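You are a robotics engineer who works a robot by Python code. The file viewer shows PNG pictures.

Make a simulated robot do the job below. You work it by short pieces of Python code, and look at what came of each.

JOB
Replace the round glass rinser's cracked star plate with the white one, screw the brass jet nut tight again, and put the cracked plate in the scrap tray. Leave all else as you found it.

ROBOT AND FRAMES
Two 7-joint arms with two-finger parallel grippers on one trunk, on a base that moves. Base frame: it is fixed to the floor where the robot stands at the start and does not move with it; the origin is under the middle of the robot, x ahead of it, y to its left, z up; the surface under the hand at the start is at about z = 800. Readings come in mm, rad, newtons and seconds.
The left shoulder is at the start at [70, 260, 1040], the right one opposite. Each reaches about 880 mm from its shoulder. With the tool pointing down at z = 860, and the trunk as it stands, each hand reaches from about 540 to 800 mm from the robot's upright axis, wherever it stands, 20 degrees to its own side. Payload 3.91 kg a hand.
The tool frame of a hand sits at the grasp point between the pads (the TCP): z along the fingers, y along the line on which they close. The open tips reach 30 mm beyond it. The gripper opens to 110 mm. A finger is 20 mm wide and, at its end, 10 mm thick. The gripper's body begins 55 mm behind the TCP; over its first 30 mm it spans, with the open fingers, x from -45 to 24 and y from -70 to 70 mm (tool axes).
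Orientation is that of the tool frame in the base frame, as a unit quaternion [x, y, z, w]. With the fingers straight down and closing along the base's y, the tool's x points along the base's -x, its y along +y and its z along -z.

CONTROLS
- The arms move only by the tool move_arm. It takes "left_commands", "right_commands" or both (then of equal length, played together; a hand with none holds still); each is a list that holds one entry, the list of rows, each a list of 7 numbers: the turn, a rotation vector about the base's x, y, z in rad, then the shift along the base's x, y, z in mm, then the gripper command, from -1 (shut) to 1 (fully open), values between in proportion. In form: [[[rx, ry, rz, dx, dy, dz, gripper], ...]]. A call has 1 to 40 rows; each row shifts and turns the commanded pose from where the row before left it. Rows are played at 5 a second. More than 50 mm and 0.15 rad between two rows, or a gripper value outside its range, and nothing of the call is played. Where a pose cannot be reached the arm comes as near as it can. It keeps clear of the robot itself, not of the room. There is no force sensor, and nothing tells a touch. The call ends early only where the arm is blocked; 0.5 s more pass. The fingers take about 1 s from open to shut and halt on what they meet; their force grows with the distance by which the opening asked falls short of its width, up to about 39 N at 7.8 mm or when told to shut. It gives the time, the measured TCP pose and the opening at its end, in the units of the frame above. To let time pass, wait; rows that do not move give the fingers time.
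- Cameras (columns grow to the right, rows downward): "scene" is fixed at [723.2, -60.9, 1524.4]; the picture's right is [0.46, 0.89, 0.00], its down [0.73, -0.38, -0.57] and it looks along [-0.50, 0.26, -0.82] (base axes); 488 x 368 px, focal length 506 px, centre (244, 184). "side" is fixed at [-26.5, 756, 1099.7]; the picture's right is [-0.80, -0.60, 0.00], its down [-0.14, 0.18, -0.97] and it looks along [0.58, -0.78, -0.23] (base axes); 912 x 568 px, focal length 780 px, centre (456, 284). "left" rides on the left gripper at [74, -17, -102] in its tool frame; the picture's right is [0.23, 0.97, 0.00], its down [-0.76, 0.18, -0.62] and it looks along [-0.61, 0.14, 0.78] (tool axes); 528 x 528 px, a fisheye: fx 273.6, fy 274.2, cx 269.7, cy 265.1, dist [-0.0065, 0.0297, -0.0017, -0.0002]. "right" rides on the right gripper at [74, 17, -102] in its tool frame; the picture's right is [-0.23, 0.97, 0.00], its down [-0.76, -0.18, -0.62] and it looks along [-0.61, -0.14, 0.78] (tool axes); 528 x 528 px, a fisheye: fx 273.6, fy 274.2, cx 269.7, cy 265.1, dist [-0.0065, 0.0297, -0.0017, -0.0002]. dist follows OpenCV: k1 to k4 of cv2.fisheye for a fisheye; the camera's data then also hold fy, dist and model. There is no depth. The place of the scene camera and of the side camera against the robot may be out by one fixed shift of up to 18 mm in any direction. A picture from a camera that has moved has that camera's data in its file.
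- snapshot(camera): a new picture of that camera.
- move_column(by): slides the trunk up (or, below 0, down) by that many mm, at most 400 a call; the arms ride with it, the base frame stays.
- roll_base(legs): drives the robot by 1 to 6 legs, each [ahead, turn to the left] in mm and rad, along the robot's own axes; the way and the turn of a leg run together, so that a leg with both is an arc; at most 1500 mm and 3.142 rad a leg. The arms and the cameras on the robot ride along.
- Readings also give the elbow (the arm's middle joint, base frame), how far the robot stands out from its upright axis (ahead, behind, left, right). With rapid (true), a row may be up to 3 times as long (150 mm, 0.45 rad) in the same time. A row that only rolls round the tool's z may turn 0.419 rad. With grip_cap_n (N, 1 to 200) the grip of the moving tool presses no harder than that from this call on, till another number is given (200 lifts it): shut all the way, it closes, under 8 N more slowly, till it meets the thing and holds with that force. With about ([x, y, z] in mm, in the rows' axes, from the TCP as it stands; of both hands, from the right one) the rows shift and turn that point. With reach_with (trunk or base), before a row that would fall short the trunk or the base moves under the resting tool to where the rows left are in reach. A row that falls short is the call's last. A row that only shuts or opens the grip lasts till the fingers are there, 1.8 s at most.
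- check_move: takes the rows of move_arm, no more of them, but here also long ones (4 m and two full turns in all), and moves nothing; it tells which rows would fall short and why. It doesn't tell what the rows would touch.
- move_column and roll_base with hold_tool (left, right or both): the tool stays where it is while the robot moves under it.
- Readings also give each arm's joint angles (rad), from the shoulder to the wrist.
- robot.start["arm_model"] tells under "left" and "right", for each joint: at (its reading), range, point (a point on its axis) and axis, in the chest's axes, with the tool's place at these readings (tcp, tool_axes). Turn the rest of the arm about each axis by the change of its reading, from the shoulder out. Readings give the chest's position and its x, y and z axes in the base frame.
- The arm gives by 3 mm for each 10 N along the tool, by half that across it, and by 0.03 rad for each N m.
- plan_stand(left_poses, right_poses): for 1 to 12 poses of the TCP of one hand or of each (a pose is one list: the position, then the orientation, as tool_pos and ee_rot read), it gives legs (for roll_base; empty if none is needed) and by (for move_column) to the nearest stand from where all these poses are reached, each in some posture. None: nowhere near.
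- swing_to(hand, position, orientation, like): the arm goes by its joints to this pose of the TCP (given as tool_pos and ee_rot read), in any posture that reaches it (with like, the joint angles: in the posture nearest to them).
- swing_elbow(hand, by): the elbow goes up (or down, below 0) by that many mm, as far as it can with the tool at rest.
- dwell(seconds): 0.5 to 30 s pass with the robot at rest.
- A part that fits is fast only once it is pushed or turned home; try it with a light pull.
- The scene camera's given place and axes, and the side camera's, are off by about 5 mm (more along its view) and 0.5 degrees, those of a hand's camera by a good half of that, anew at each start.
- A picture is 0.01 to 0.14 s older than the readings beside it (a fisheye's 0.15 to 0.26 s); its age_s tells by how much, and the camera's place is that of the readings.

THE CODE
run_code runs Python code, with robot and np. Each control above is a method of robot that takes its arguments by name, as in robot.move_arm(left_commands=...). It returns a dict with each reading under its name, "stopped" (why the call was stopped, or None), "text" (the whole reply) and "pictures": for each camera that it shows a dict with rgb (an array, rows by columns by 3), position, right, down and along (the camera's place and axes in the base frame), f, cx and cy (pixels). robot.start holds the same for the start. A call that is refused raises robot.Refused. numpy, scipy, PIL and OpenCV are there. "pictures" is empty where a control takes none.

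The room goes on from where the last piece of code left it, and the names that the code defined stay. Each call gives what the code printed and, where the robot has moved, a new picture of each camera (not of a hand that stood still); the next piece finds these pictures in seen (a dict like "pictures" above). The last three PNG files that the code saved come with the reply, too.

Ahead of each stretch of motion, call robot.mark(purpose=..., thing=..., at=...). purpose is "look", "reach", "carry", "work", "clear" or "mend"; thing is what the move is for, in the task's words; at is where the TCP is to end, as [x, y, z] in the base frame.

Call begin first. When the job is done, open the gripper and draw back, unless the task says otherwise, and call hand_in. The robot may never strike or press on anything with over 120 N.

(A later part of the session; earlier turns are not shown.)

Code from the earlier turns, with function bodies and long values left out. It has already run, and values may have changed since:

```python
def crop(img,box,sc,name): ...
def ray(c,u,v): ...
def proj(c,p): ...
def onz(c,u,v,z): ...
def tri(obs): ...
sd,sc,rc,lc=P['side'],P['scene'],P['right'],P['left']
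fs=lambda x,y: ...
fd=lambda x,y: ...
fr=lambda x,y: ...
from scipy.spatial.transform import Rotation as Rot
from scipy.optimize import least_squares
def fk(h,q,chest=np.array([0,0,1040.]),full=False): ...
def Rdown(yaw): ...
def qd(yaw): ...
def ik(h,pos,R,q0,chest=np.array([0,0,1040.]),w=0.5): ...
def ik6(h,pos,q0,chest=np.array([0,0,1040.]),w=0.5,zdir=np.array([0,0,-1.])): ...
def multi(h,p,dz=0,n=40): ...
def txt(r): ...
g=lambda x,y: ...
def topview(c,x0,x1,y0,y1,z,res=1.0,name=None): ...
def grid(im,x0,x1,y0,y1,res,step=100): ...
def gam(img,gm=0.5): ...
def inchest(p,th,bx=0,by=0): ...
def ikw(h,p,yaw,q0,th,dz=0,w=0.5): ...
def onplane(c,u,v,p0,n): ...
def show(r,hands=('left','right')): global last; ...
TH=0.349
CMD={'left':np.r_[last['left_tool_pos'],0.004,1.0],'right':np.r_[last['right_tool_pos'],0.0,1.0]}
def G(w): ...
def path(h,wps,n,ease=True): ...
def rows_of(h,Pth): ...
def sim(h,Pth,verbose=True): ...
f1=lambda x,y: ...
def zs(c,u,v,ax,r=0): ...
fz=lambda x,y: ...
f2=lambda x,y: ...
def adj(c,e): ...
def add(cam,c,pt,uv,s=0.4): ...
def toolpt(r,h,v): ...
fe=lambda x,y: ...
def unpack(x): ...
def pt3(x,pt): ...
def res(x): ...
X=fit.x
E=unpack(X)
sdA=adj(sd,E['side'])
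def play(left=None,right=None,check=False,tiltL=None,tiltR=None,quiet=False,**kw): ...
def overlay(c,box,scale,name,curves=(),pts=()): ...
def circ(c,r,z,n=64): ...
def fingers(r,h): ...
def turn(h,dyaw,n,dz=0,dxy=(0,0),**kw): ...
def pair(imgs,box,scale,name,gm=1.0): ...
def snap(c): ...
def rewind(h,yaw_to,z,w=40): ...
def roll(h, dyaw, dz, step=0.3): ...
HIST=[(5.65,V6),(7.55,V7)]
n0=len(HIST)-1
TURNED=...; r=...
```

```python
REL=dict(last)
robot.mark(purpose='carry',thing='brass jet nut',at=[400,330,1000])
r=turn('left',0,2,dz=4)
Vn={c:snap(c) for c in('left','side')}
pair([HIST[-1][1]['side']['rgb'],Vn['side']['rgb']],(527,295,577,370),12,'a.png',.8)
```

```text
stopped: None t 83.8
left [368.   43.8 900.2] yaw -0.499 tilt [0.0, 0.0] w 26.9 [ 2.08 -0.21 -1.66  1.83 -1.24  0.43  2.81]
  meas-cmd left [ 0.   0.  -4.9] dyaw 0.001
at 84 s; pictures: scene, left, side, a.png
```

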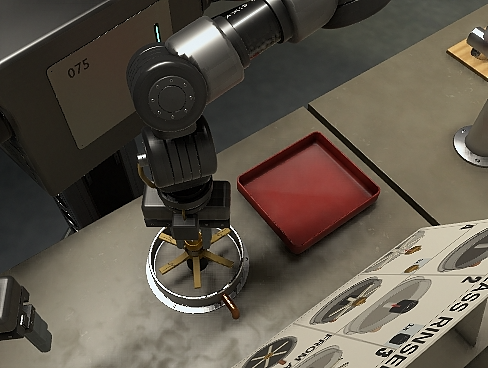

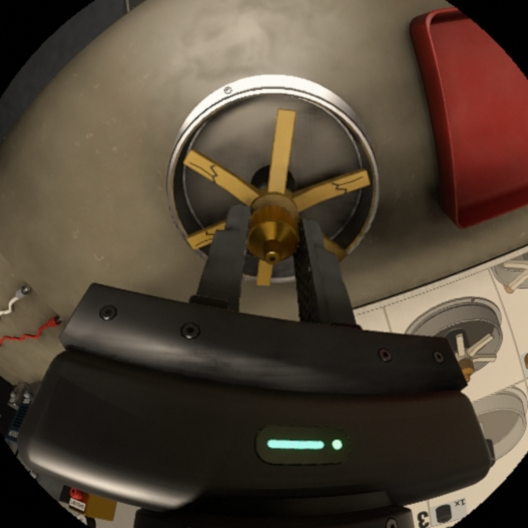

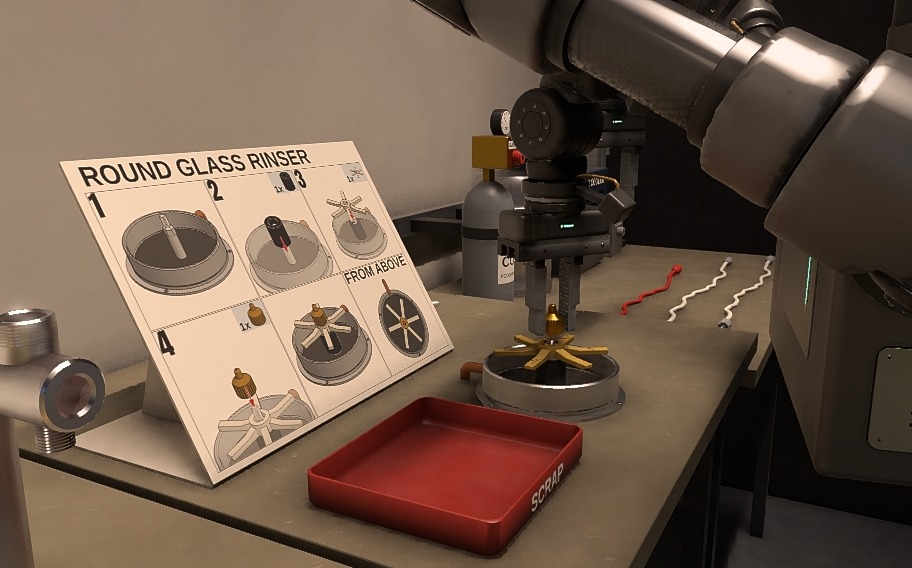

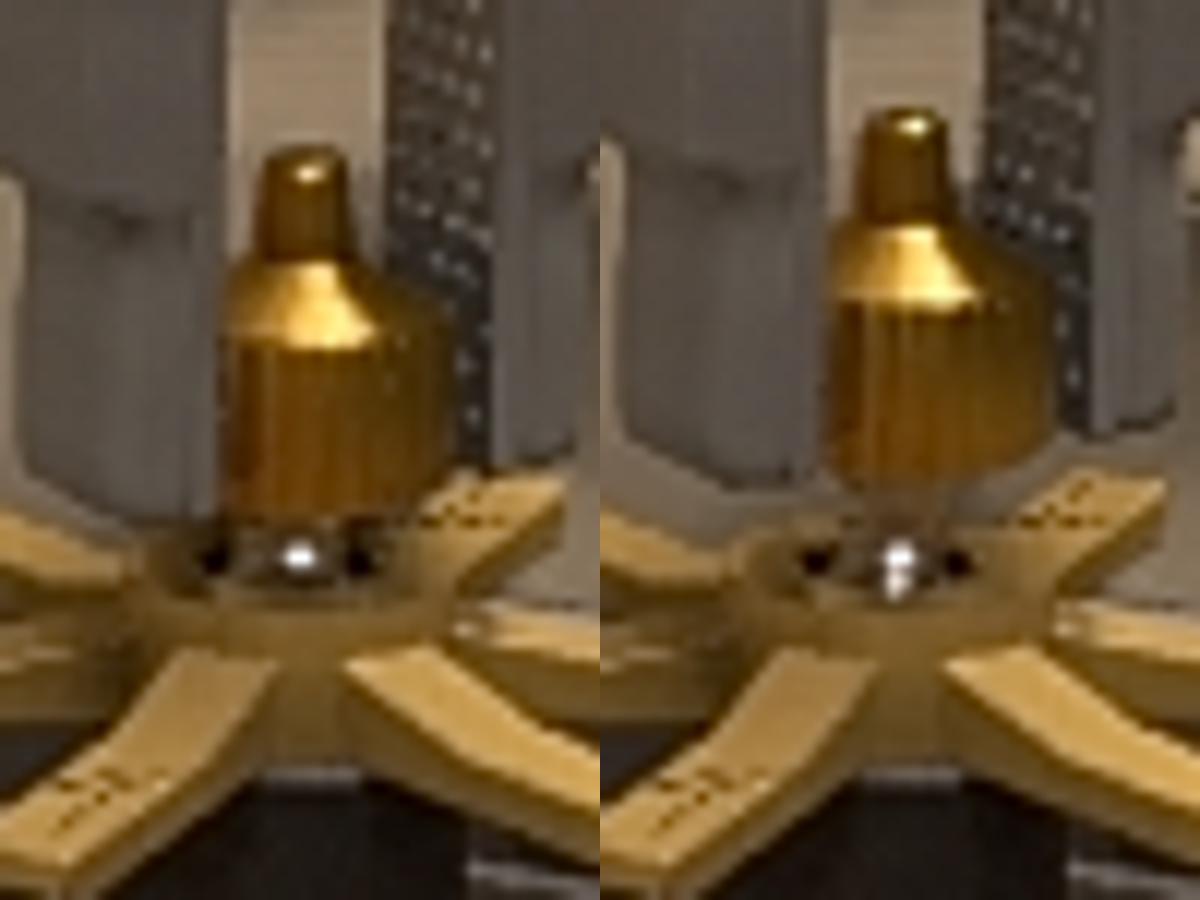

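```python
scA=adj(sc,E['scene'])
print([proj(sdA,[394,620,z]) for z in(800,900,950,1000)])
for px in [(27,312),(75,393),(55,450),(105,393)]:
    print(px,[onplane(sdA,*px,[394,y,0],np.array([-0.14,0.99,0])) for y in (620,580)])
print('board TL',onplane(sdA,60,162,onz(sdA,212,485,800),np.array([-0.14,0.99,0])),'TR',onplane(sdA,353,141,onz(sdA,454,350,800),np.array([-0.14,0.99,0])))
print('tray',[onz(scA,u,v,828) for u,v in [(236,180),(318,131),(381,192),(296,250)]])
print('tray',[onz(sdA,u,v,828) for u,v in [(305,470),(423,397),(584,425),(493,525)]])
q=np.array(last['left_joint angles'])
for p in ([400,470,1080],[380,460,1100],[420,450,1080],[350,480,1080]):
    qq,e,y0,el=ik6('left',inchest(p,TH),q);print(p,qq,round(e,1),round(y0+TH-2*np.pi,2),Rot.from_rotvec([0,0,TH]).apply(el))
crop(seen['scene']['rgb'],(380,0,488,200),5,'a.png')
```

```text
[array([-16.94, 687.28]), array([-42.79, 522.59]), array([-56.83, 433.14]), array([-71.7 , 338.39])]
(27, 312) [array([ 312.62,  608.49, 1024.23]), array([ 380.91,  578.15, 1006.51])]
(75, 393) [array([286.28, 604.77, 991.74]), array([349.36, 573.69, 967.59])]
(55, 450) [array([304.88, 607.4 , 961.09]), array([371.64, 576.84, 930.86])]
(105, 393) [array([266.77, 602.01, 995.4 ]), array([325.99, 570.38, 971.97])]
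board TL [ 638.92  421.38 1063.05] TR [ 694.57    4.53 1063.78]
tray [array([267.12, 165.26, 828.  ]), array([238.32, 349.72, 828.  ]), array([402.46, 371.52, 828.  ]), array([430.2 , 187.59, 828.  ])]
tray [array([403.46, 372.5 , 828.  ]), array([427.39, 192.79, 828.  ]), array([266.77, 158.92, 828.  ]), array([237.12, 352.02, 828.  ])]
[400, 470, 1080] [ 2.5   0.4  -2.32  1.43 -1.46  0.86] 0.0 -8.24 [ 149.33  466.75 1313.86]
[380, 460, 1100] [ 2.58  0.41 -2.34  1.49 -1.46  0.9 ] 0.0 -8.27 [ 128.6   461.35 1329.56]
[420, 450, 1080] [ 2.47  0.34 -2.3   1.37 -1.46  0.87] 0.0 -8.26 [ 169.03  450.12 1312.26]
[350, 480, 1080] [ 2.59  0.53 -2.31  1.63 -1.46  0.82] 0.0 -8.32 [ 100.47  496.22 1317.34]
at 84 s; pictures: a.png
```

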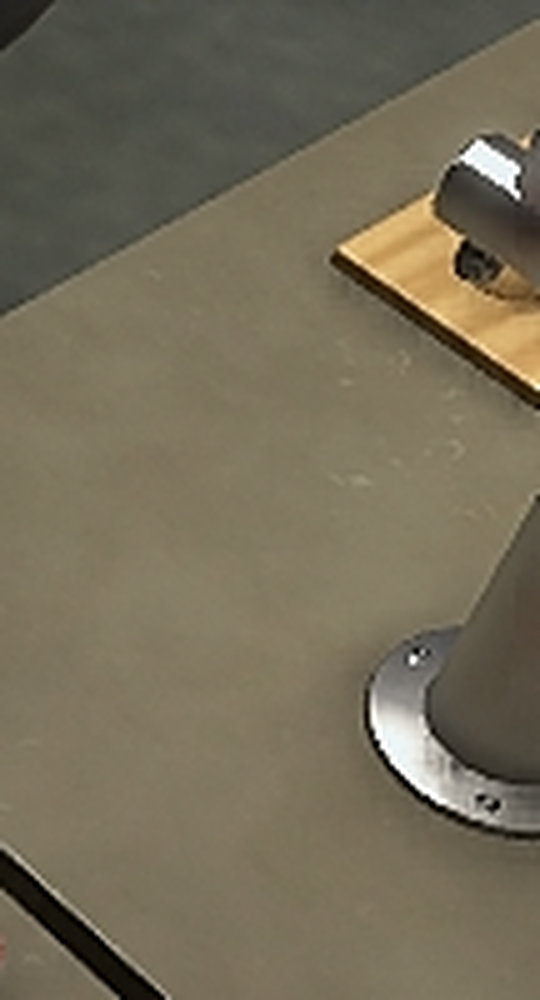

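```python
CMD['left'][2]=901.0
CMD['right'][:3]=[440.7,-215.6,1000.3]
PL=path('left',[[368,43.8,930,-0.5,-1],[385,130,1010,-0.5,-1],[470,440,1070,-0.5,-1]],18)
PRr=path('right',[[385,-20,975,-0.38,G(76)],[368,44.4,935,-0.38,G(74)]],12)
PR=np.vstack([np.repeat(CMD['right'][None],6,0),PRr])
print('min sep',np.linalg.norm((PL-PR)[:,:2],axis=1).min())
sim('left',PL);sim('right',PR)
robot.mark(purpose='reach',thing='cracked star plate',at=[368,44,876])
r=play(PL,PR,check=True)
```

```text
min sep 269.394970257427
sim left worst 0.0 end [ 2.38  0.19 -2.38  1.13 -1.45  0.95  1.38]
sim right worst 0.0 end [ 2.33  0.22 -1.87  2.27 -0.99  0.49 -1.9 ]
stopped: None t 88.0
left [ 469.5  439.3 1071.8] yaw -0.503 tilt [0.0024, 0.0014] w 26.9 [ 2.44  0.17 -2.51  1.22 -1.25  1.03  1.51]
right [366.9  44.8 936.9] yaw -0.380 tilt [0.0023, 0.0016] w 74.4 [ 2.33  0.22 -1.86  2.27 -0.99  0.48 -1.9 ]
  meas-cmd left [-0.5 -0.7  1.8] dyaw -0.003
  meas-cmd right [-1.1  0.4  1.9] dyaw -0.000
at 88 s; pictures: scene, right, left, side
```

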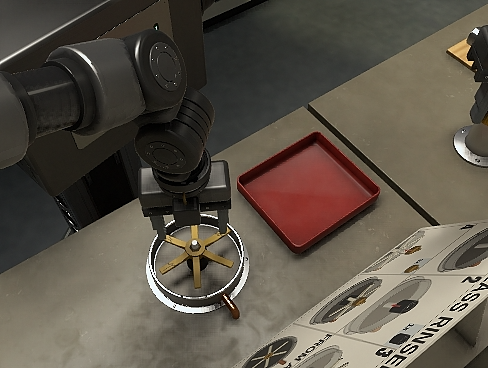

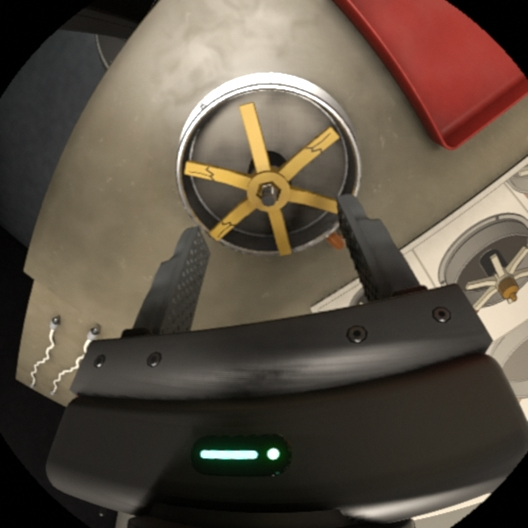

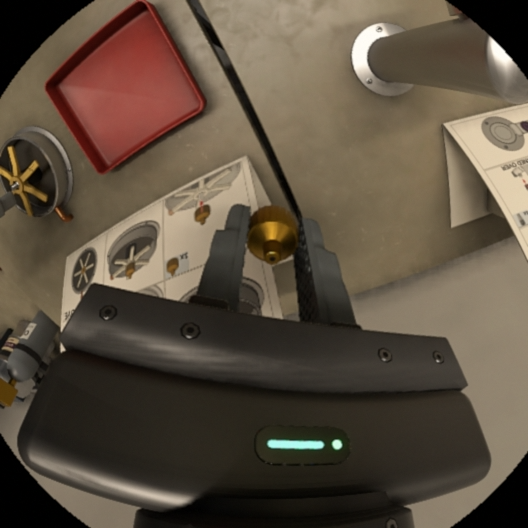

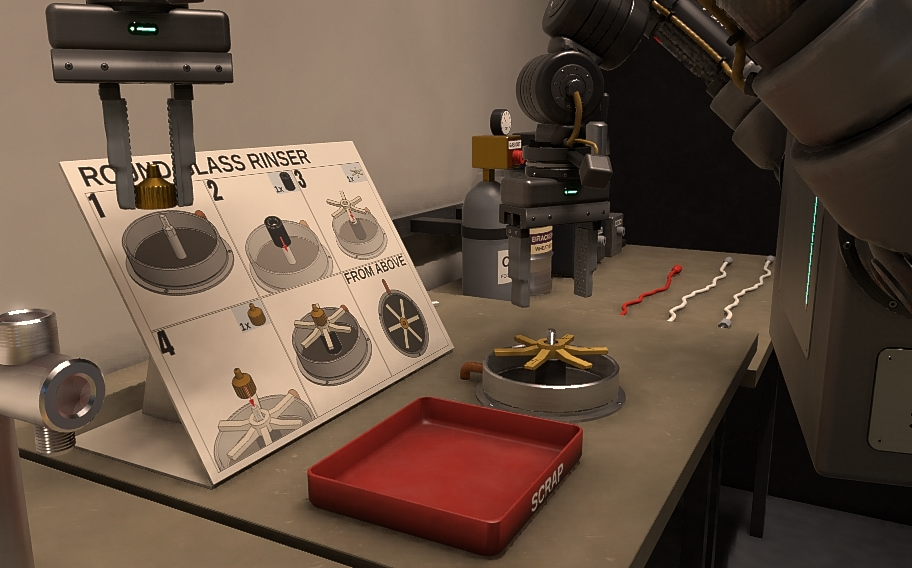

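```python
V8=dict(seen);R8=last
def avg(c,n=6):
    ps=[snap(c) for i in range(n)];p=dict(ps[0]);p['rgb']=np.mean([q['rgb'] for q in ps],0).round().astype(np.uint8);return p
r8=avg('right')
crop(r8['rgb'],(175,90,355,265),6,'a.png')
crop(r8['rgb'],(240,162,296,218),16,'b.png')
crop(V8['side']['rgb'],(490,300,615,380),10,'c.png')
```

```text
at 88 s; pictures: a.png, b.png, c.png
```

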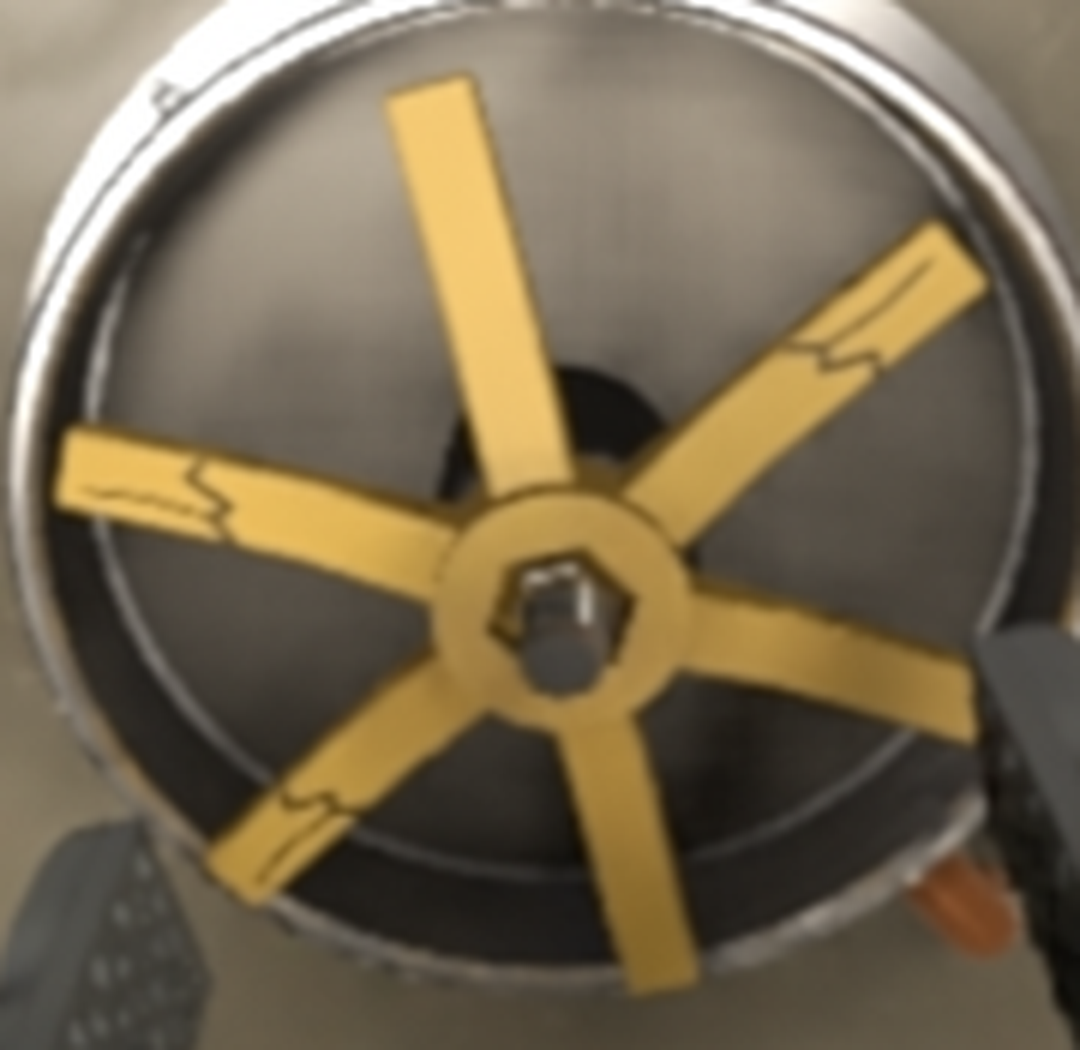

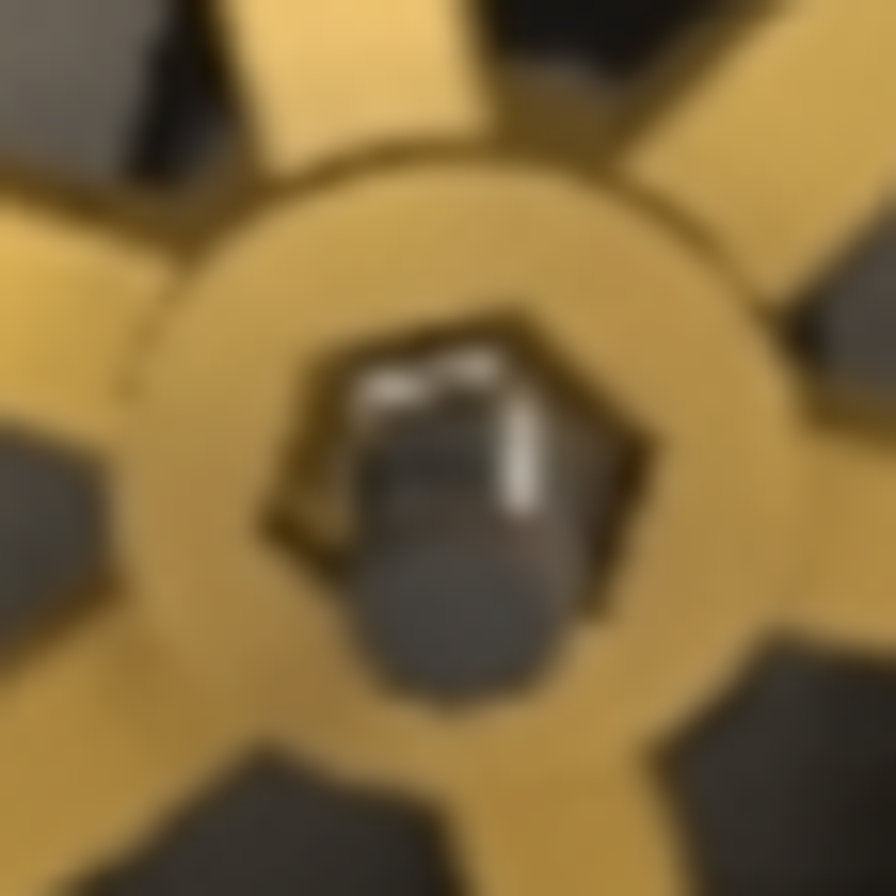

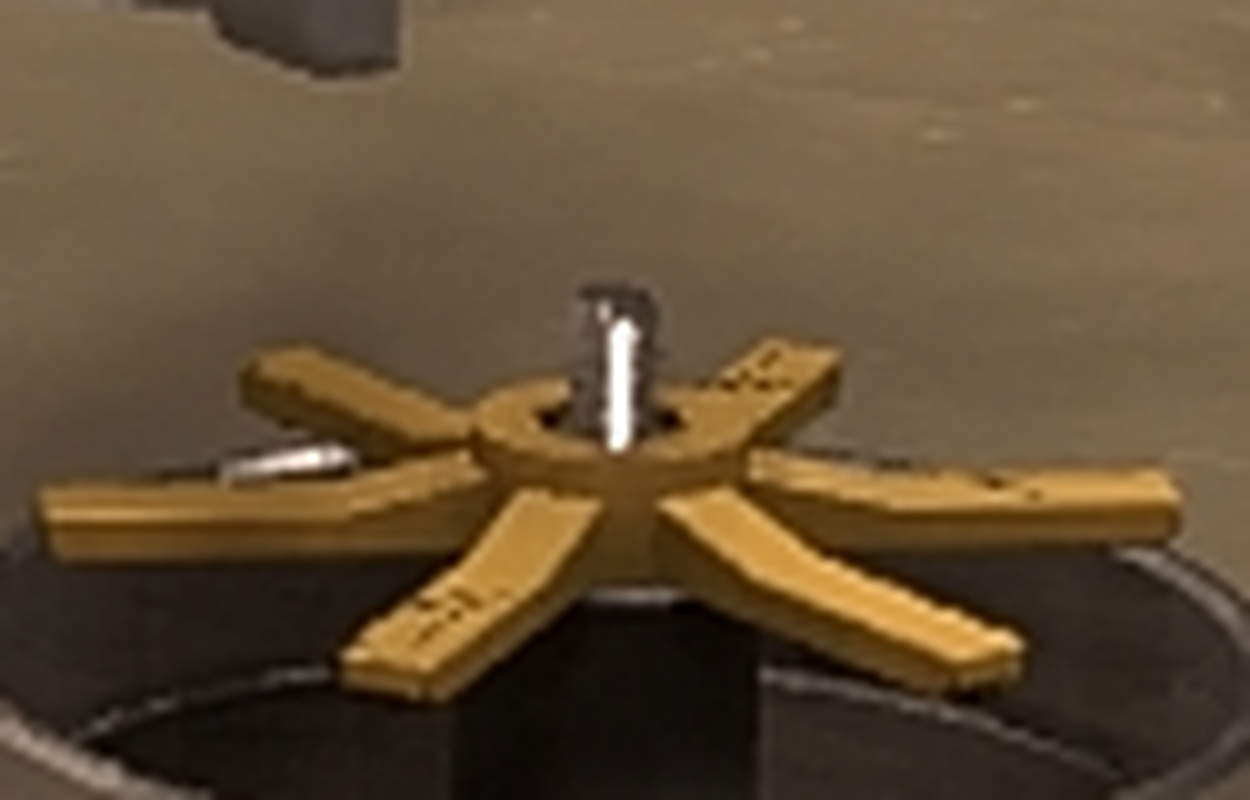

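```python
f8=lambda x,y:(175+x/6-.5,90+y/6-.5)
for k,uv in [(0,f8(667,990)),(2,f8(962,252)),(3,f8(427,86)),(4,f8(62,468)),(5,f8(230,882))]: add('right',r8,('arm',k),uv,.5)
crop(r8['rgb'],(160,180,400,300),6,'a.png')
fit=least_squares(res,X,x_scale='jac');X=fit.x;E=unpack(X)
print(X[:8],np.degrees(X[2]));print({k:np.r_[v[:3],np.degrees(v[3:])] for k,v in E.items()});print(fit.fun[-36:-26].round(1))
AX=X[:2].copy();sdA=adj(sd,E['side']);scA=adj(sc,E['scene'])
def starcurves(c,a0,zb,col=(0,255,0),R=61.5,w=4.9):
    o=[]
    for k in range(6):
        a=a0+k*np.pi/3;u=np.array([np.cos(a),np.sin(a)]);n=np.array([-u[1],u[0]])
        pts=[(15,-w,10.5),(30,-w,5),(R,-w,5),(R,w,5),(30,w,5),(15,w,10.5)]
        o.append((np.array([[*(np.array(c[:2])+r_*u+s*n),zb+h] for r_,s,h in pts]),col))
    o.append((circ(c,15.3,zb+14.3),col))
    return o
cv=starcurves(AX,X[2],846.5)+fingers(R8,'right')+[(circ(AX,4.5,874.5),(255,0,0))]
overlay(adj(r8,E['right']),(160,90,400,290),6,'b.png',cv)
overlay(sdA,(490,270,615,380),10,'c.png',[]) if False else None
overlay(adj(V8['side'],E['side']),(490,270,615,380),10,'c.png',cv)
```

```text
[368.01  44.38  -0.38  61.67 851.29 889.61  -0.93   0.  ] -21.802307611712358
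{'left': array([-0.94, -2.15, -0.67, -0.02, -0.21, -0.26]), 'right': array([ 0.27, -1.55,  3.17, -0.07, -0.11,  0.3 ]), 'side': array([  1.19, -11.7 , -12.1 ,  -0.01,   0.21,  -0.12]), 'scene': array([  2.19, -13.22,  -7.64,   0.2 ,   0.06,  -0.09])}
[-0.9 -0.7  0.2  0.4 -0.3 -0.3  0.2 -0.8 -0.1  0.8]
at 88 s; pictures: a.png, b.png, c.png
```

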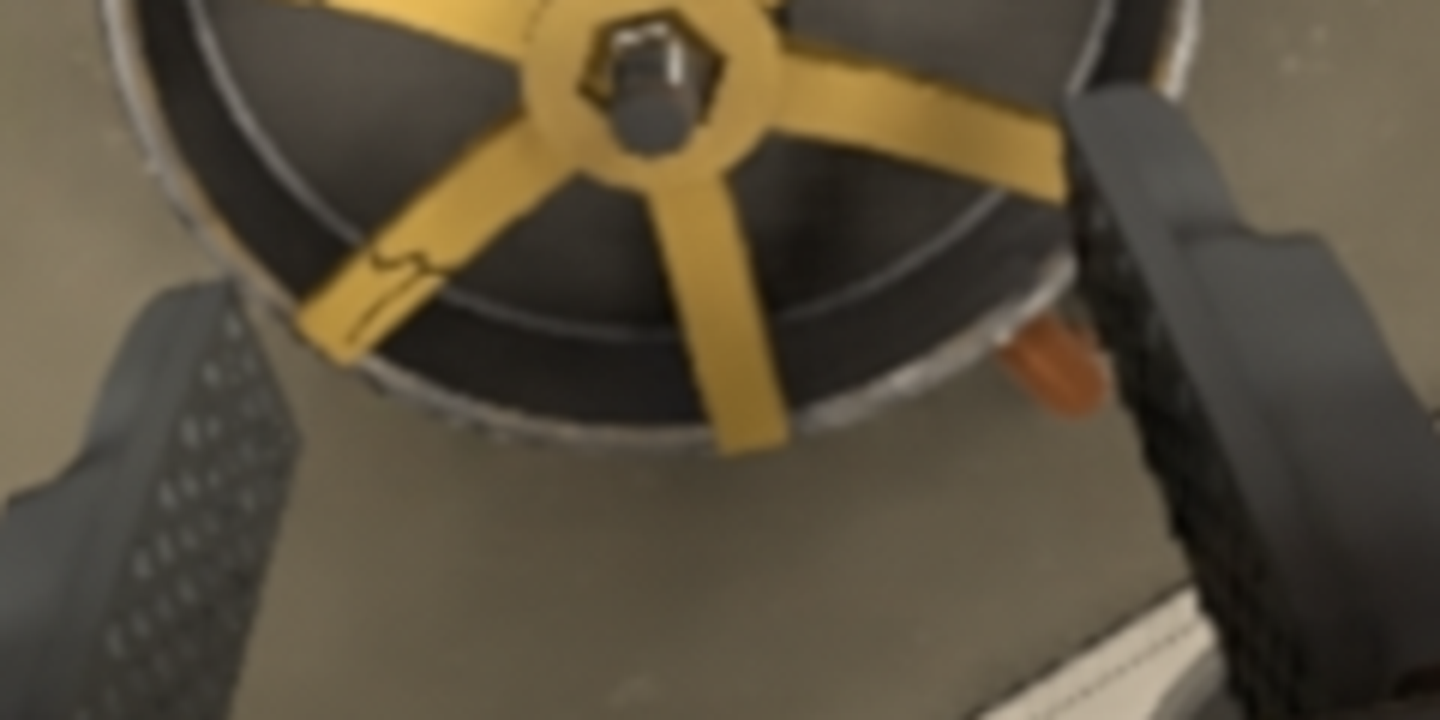

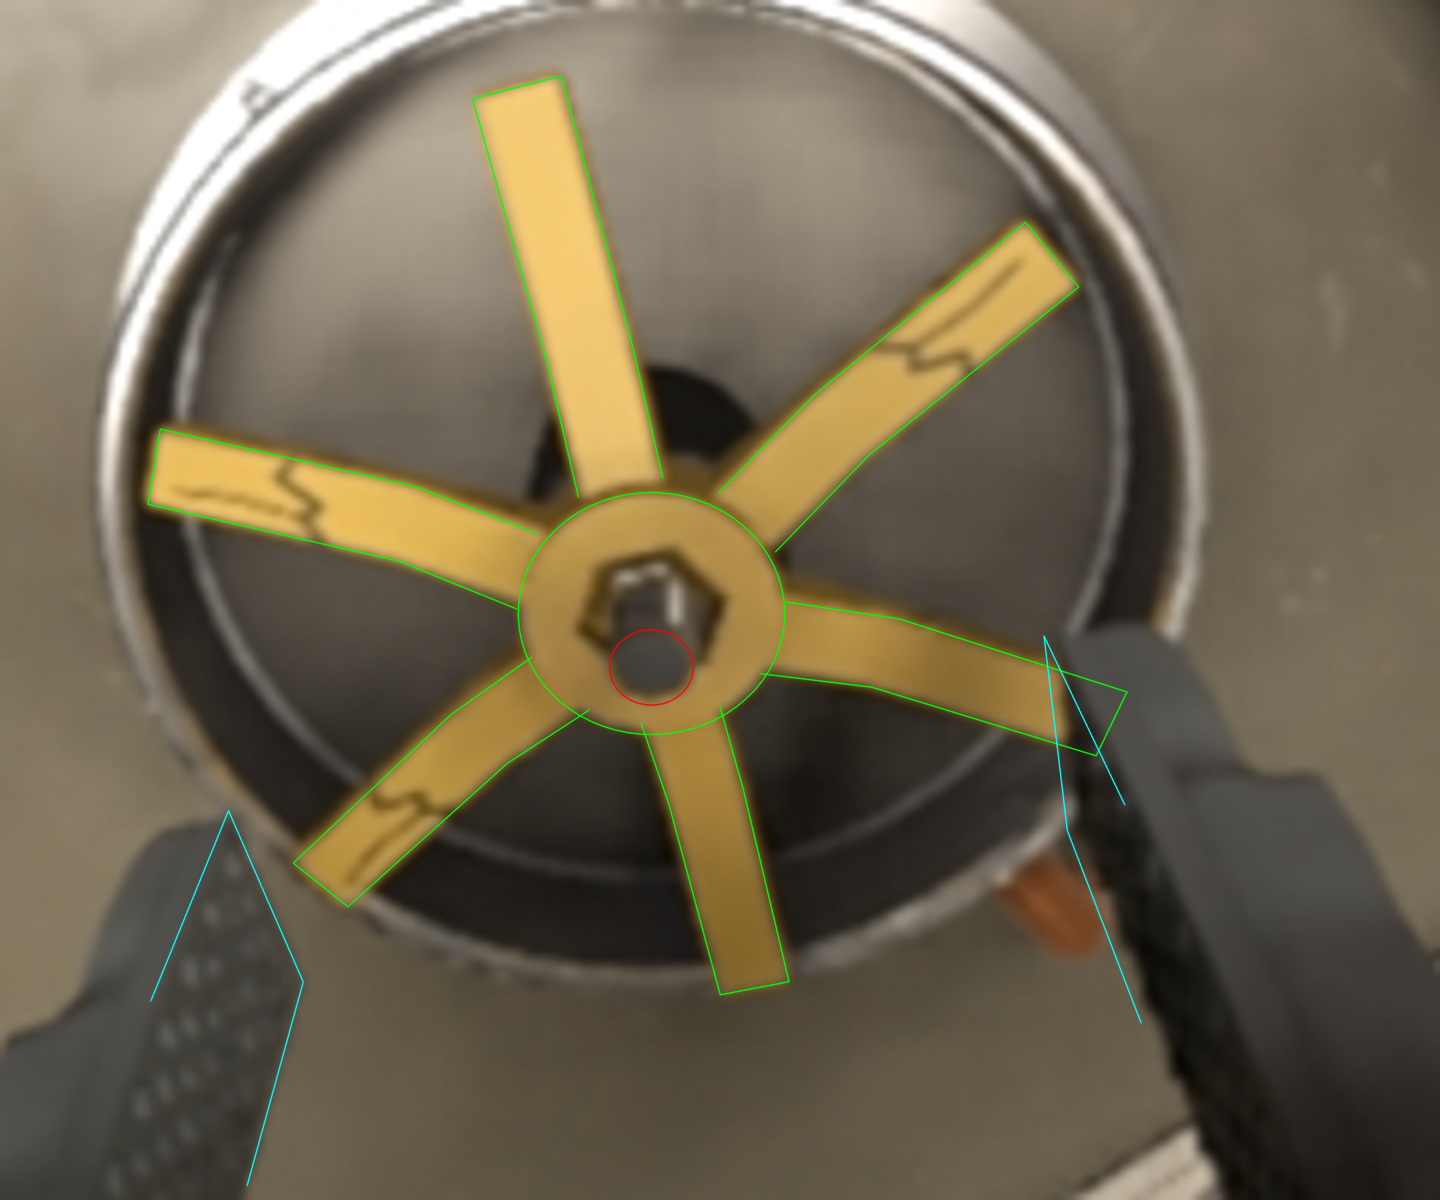

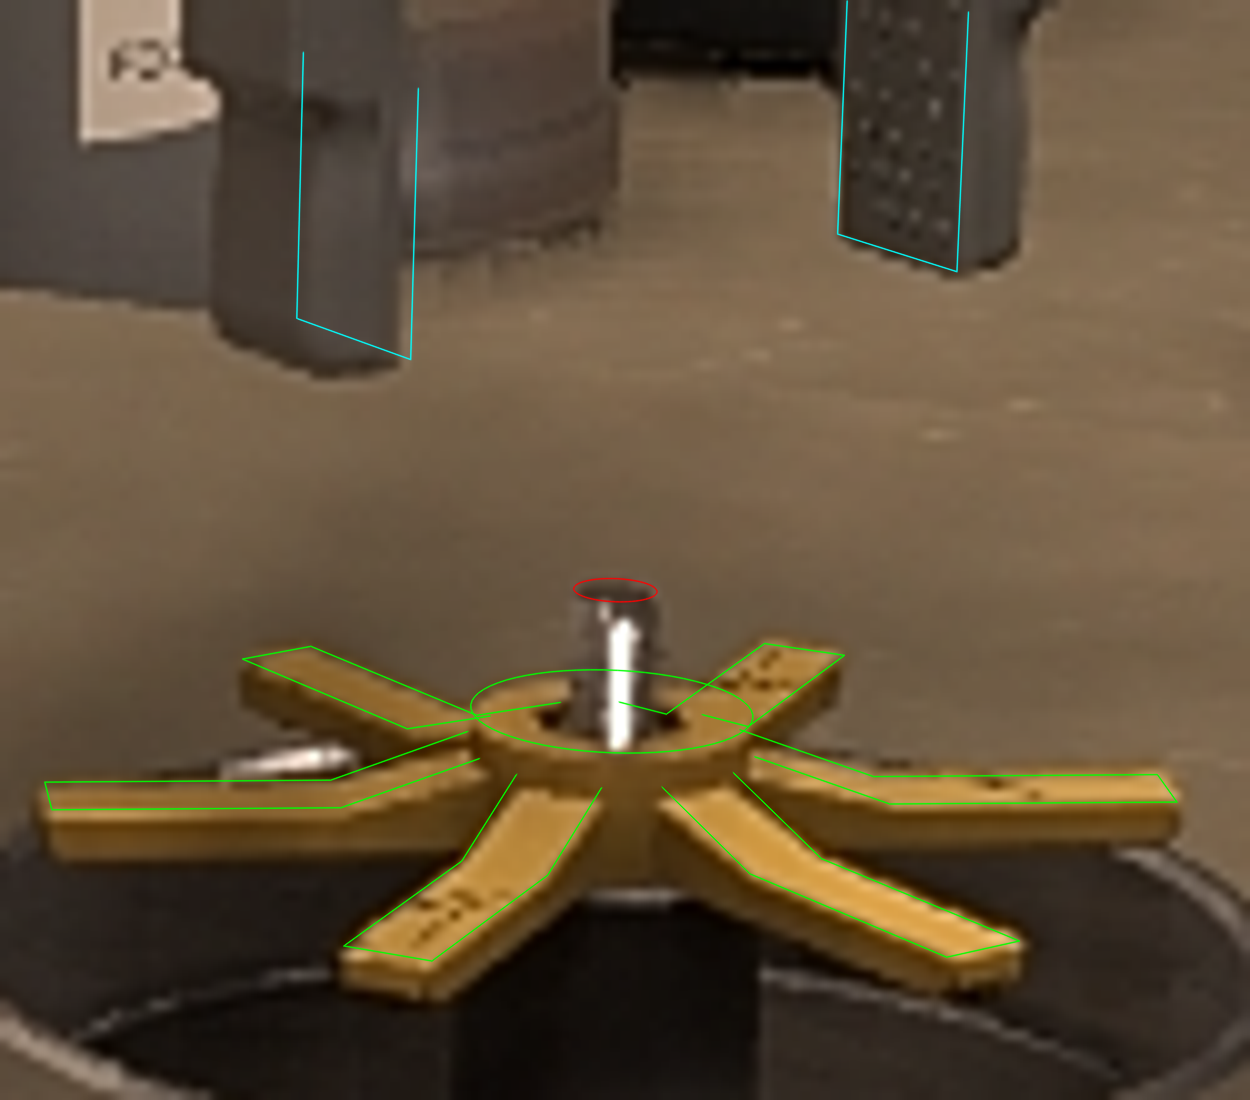

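```python
PR=path('right',[[368.6,44.2,874.3,-0.38,G(68)]],7)
r=play(right=PR,check=True)
Vp={c:snap(c) for c in('right','side')};Rp=r
c=CMD['right'].copy();c[4]=-1
r=play(right=np.array([c]),grip_cap_n=22)
V9={c:snap(c) for c in('right','side')};R9=r
pair([Vp['right']['rgb'],V9['right']['rgb']],(160,100,380,310),4,'a.png')
pair([Vp['side']['rgb'],V9['side']['rgb']],(490,300,615,385),7,'b.png')
```

```text
stopped: None t 90.0
right [367.7  47.2 875.5] yaw -0.378 tilt [0.0036, -0.0027] w 68.6 [ 2.2   0.16 -1.94  2.3  -0.98  0.3  -1.88]
  meas-cmd right [-0.9  3.   1.2] dyaw 0.002
stopped: None t 95.2
right [368.7  44.6 874.7] yaw -0.376 tilt [-0.0027, -0.0036] w 52.8 [ 2.2   0.16 -1.94  2.3  -0.98  0.31 -1.88]
  meas-cmd right [0.1 0.4 0.4] dyaw 0.004
at 97 s; pictures: scene, right, side, a.png, b.png
```

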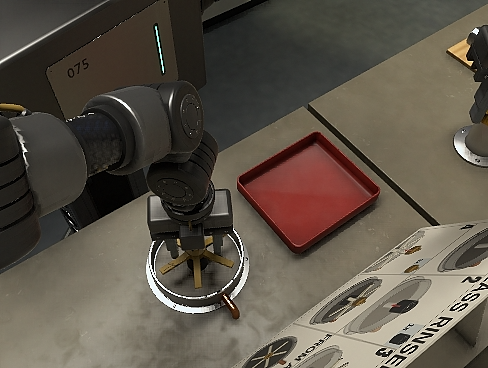

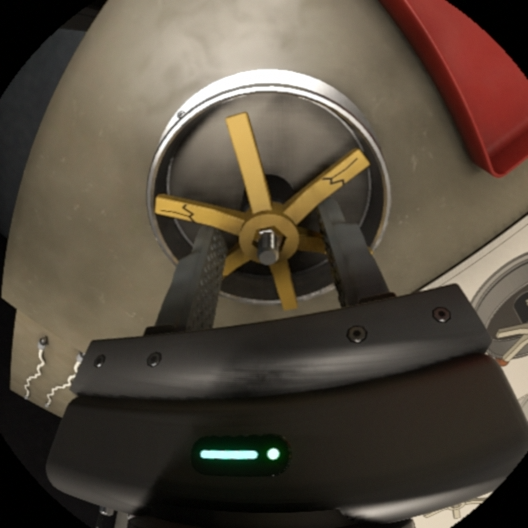

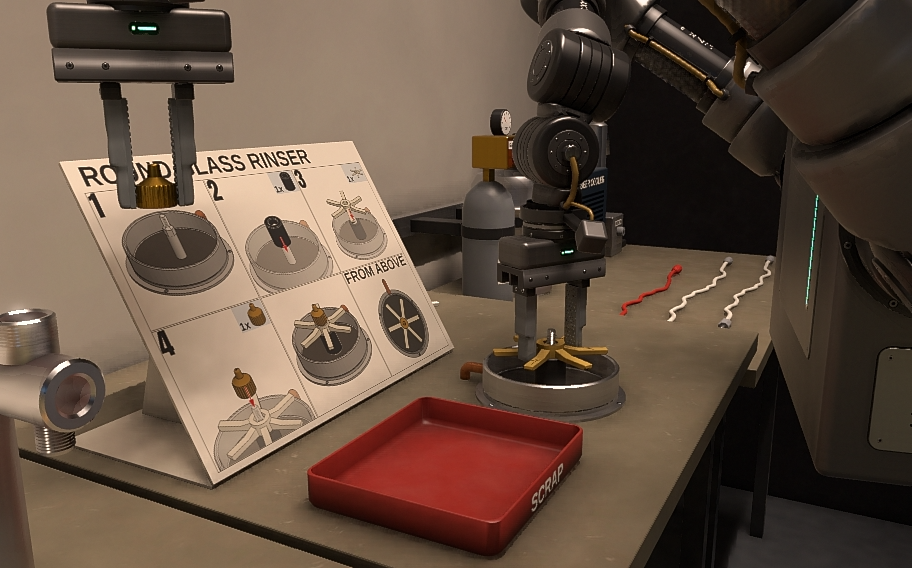

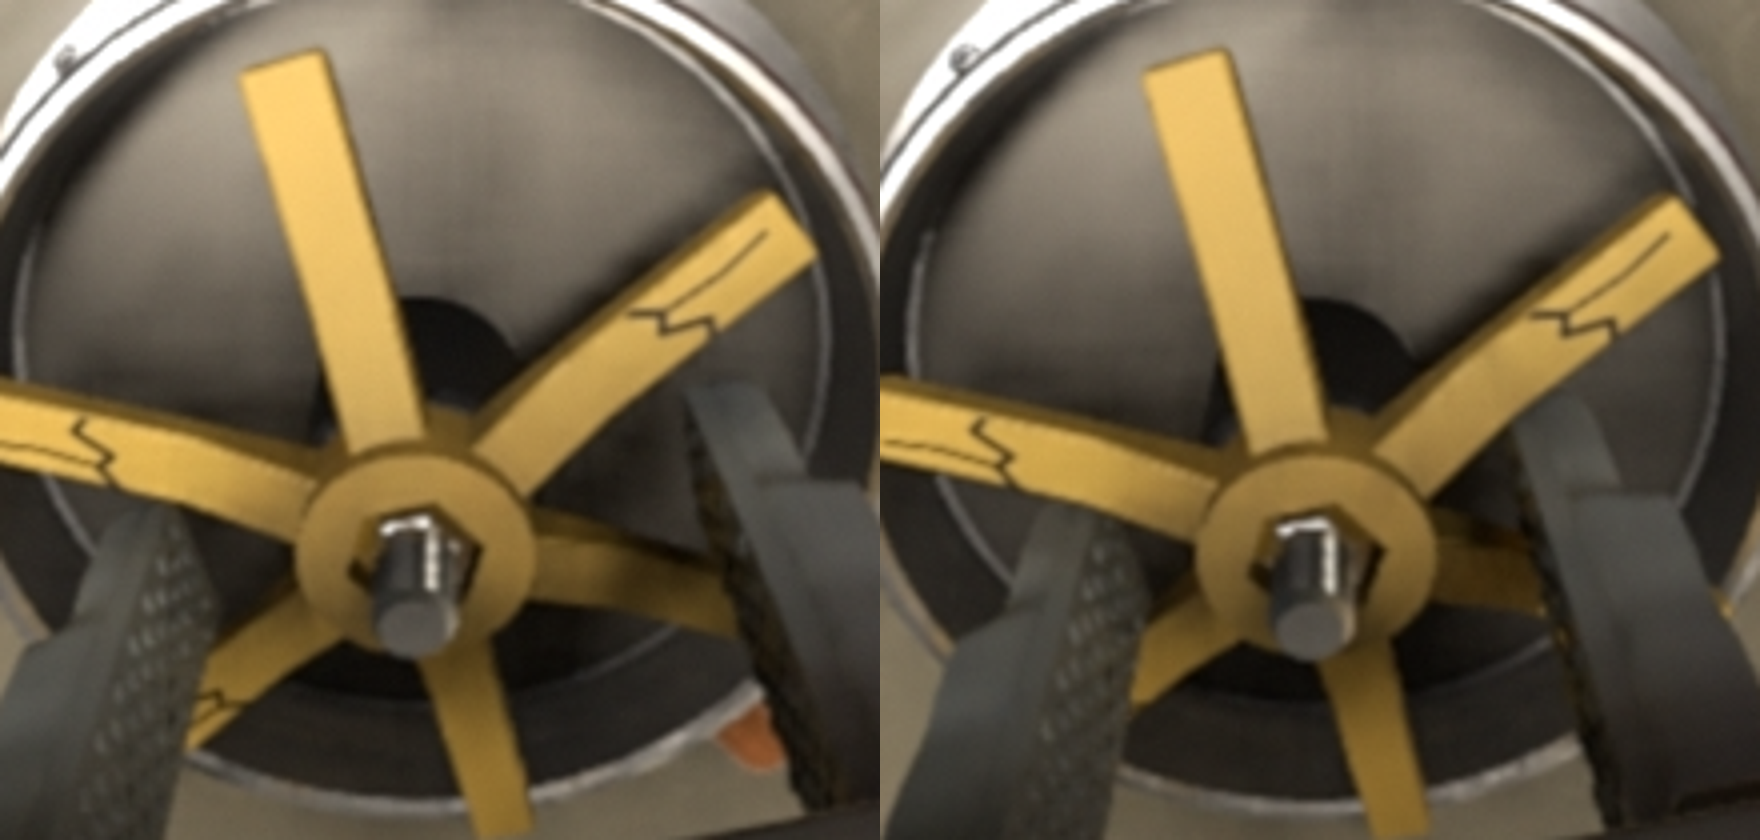

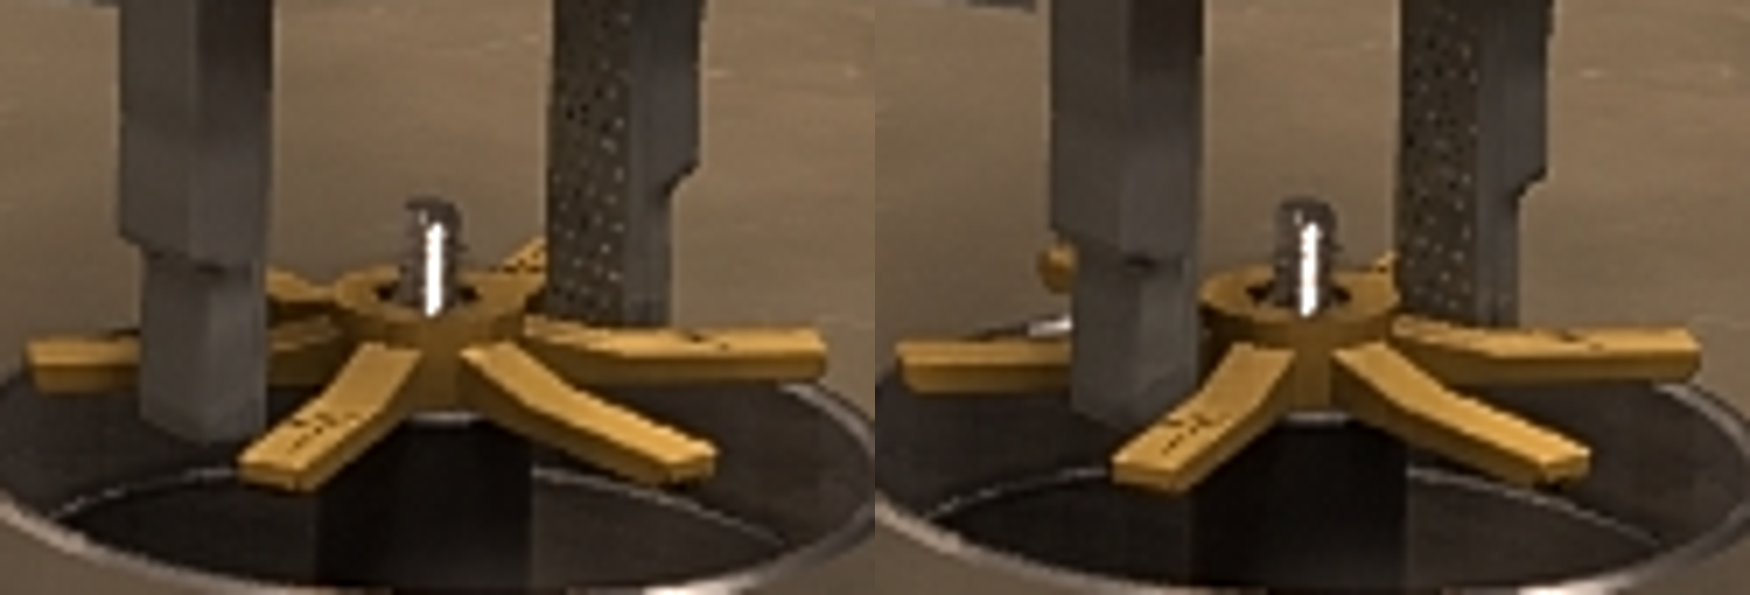

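```python
T9=avg('right',4)
robot.mark(purpose='carry',thing='cracked star plate',at=[336,255,834])
PR=path('right',[[368.6,44.2,917,-0.38,-1]],7)
r=play(right=PR)
V10={'right':avg('right',4),'side':snap('side')};R10=r
pair([T9['rgb'],V10['right']['rgb']],(160,100,380,310),4,'a.png')
pair([V9['side']['rgb'],V10['side']['rgb']],(490,270,615,395),7,'b.png',.75)
```

```text
stopped: None t 102.6
right [369.9  46.9 917.6] yaw -0.378 tilt [-0.0004, -0.002] w 52.8 [ 2.3   0.2  -1.9   2.28 -0.97  0.43 -1.89]
  meas-cmd right [1.3 2.7 0.6] dyaw 0.002
at 106 s; pictures: scene, right, side, a.png, b.png
```

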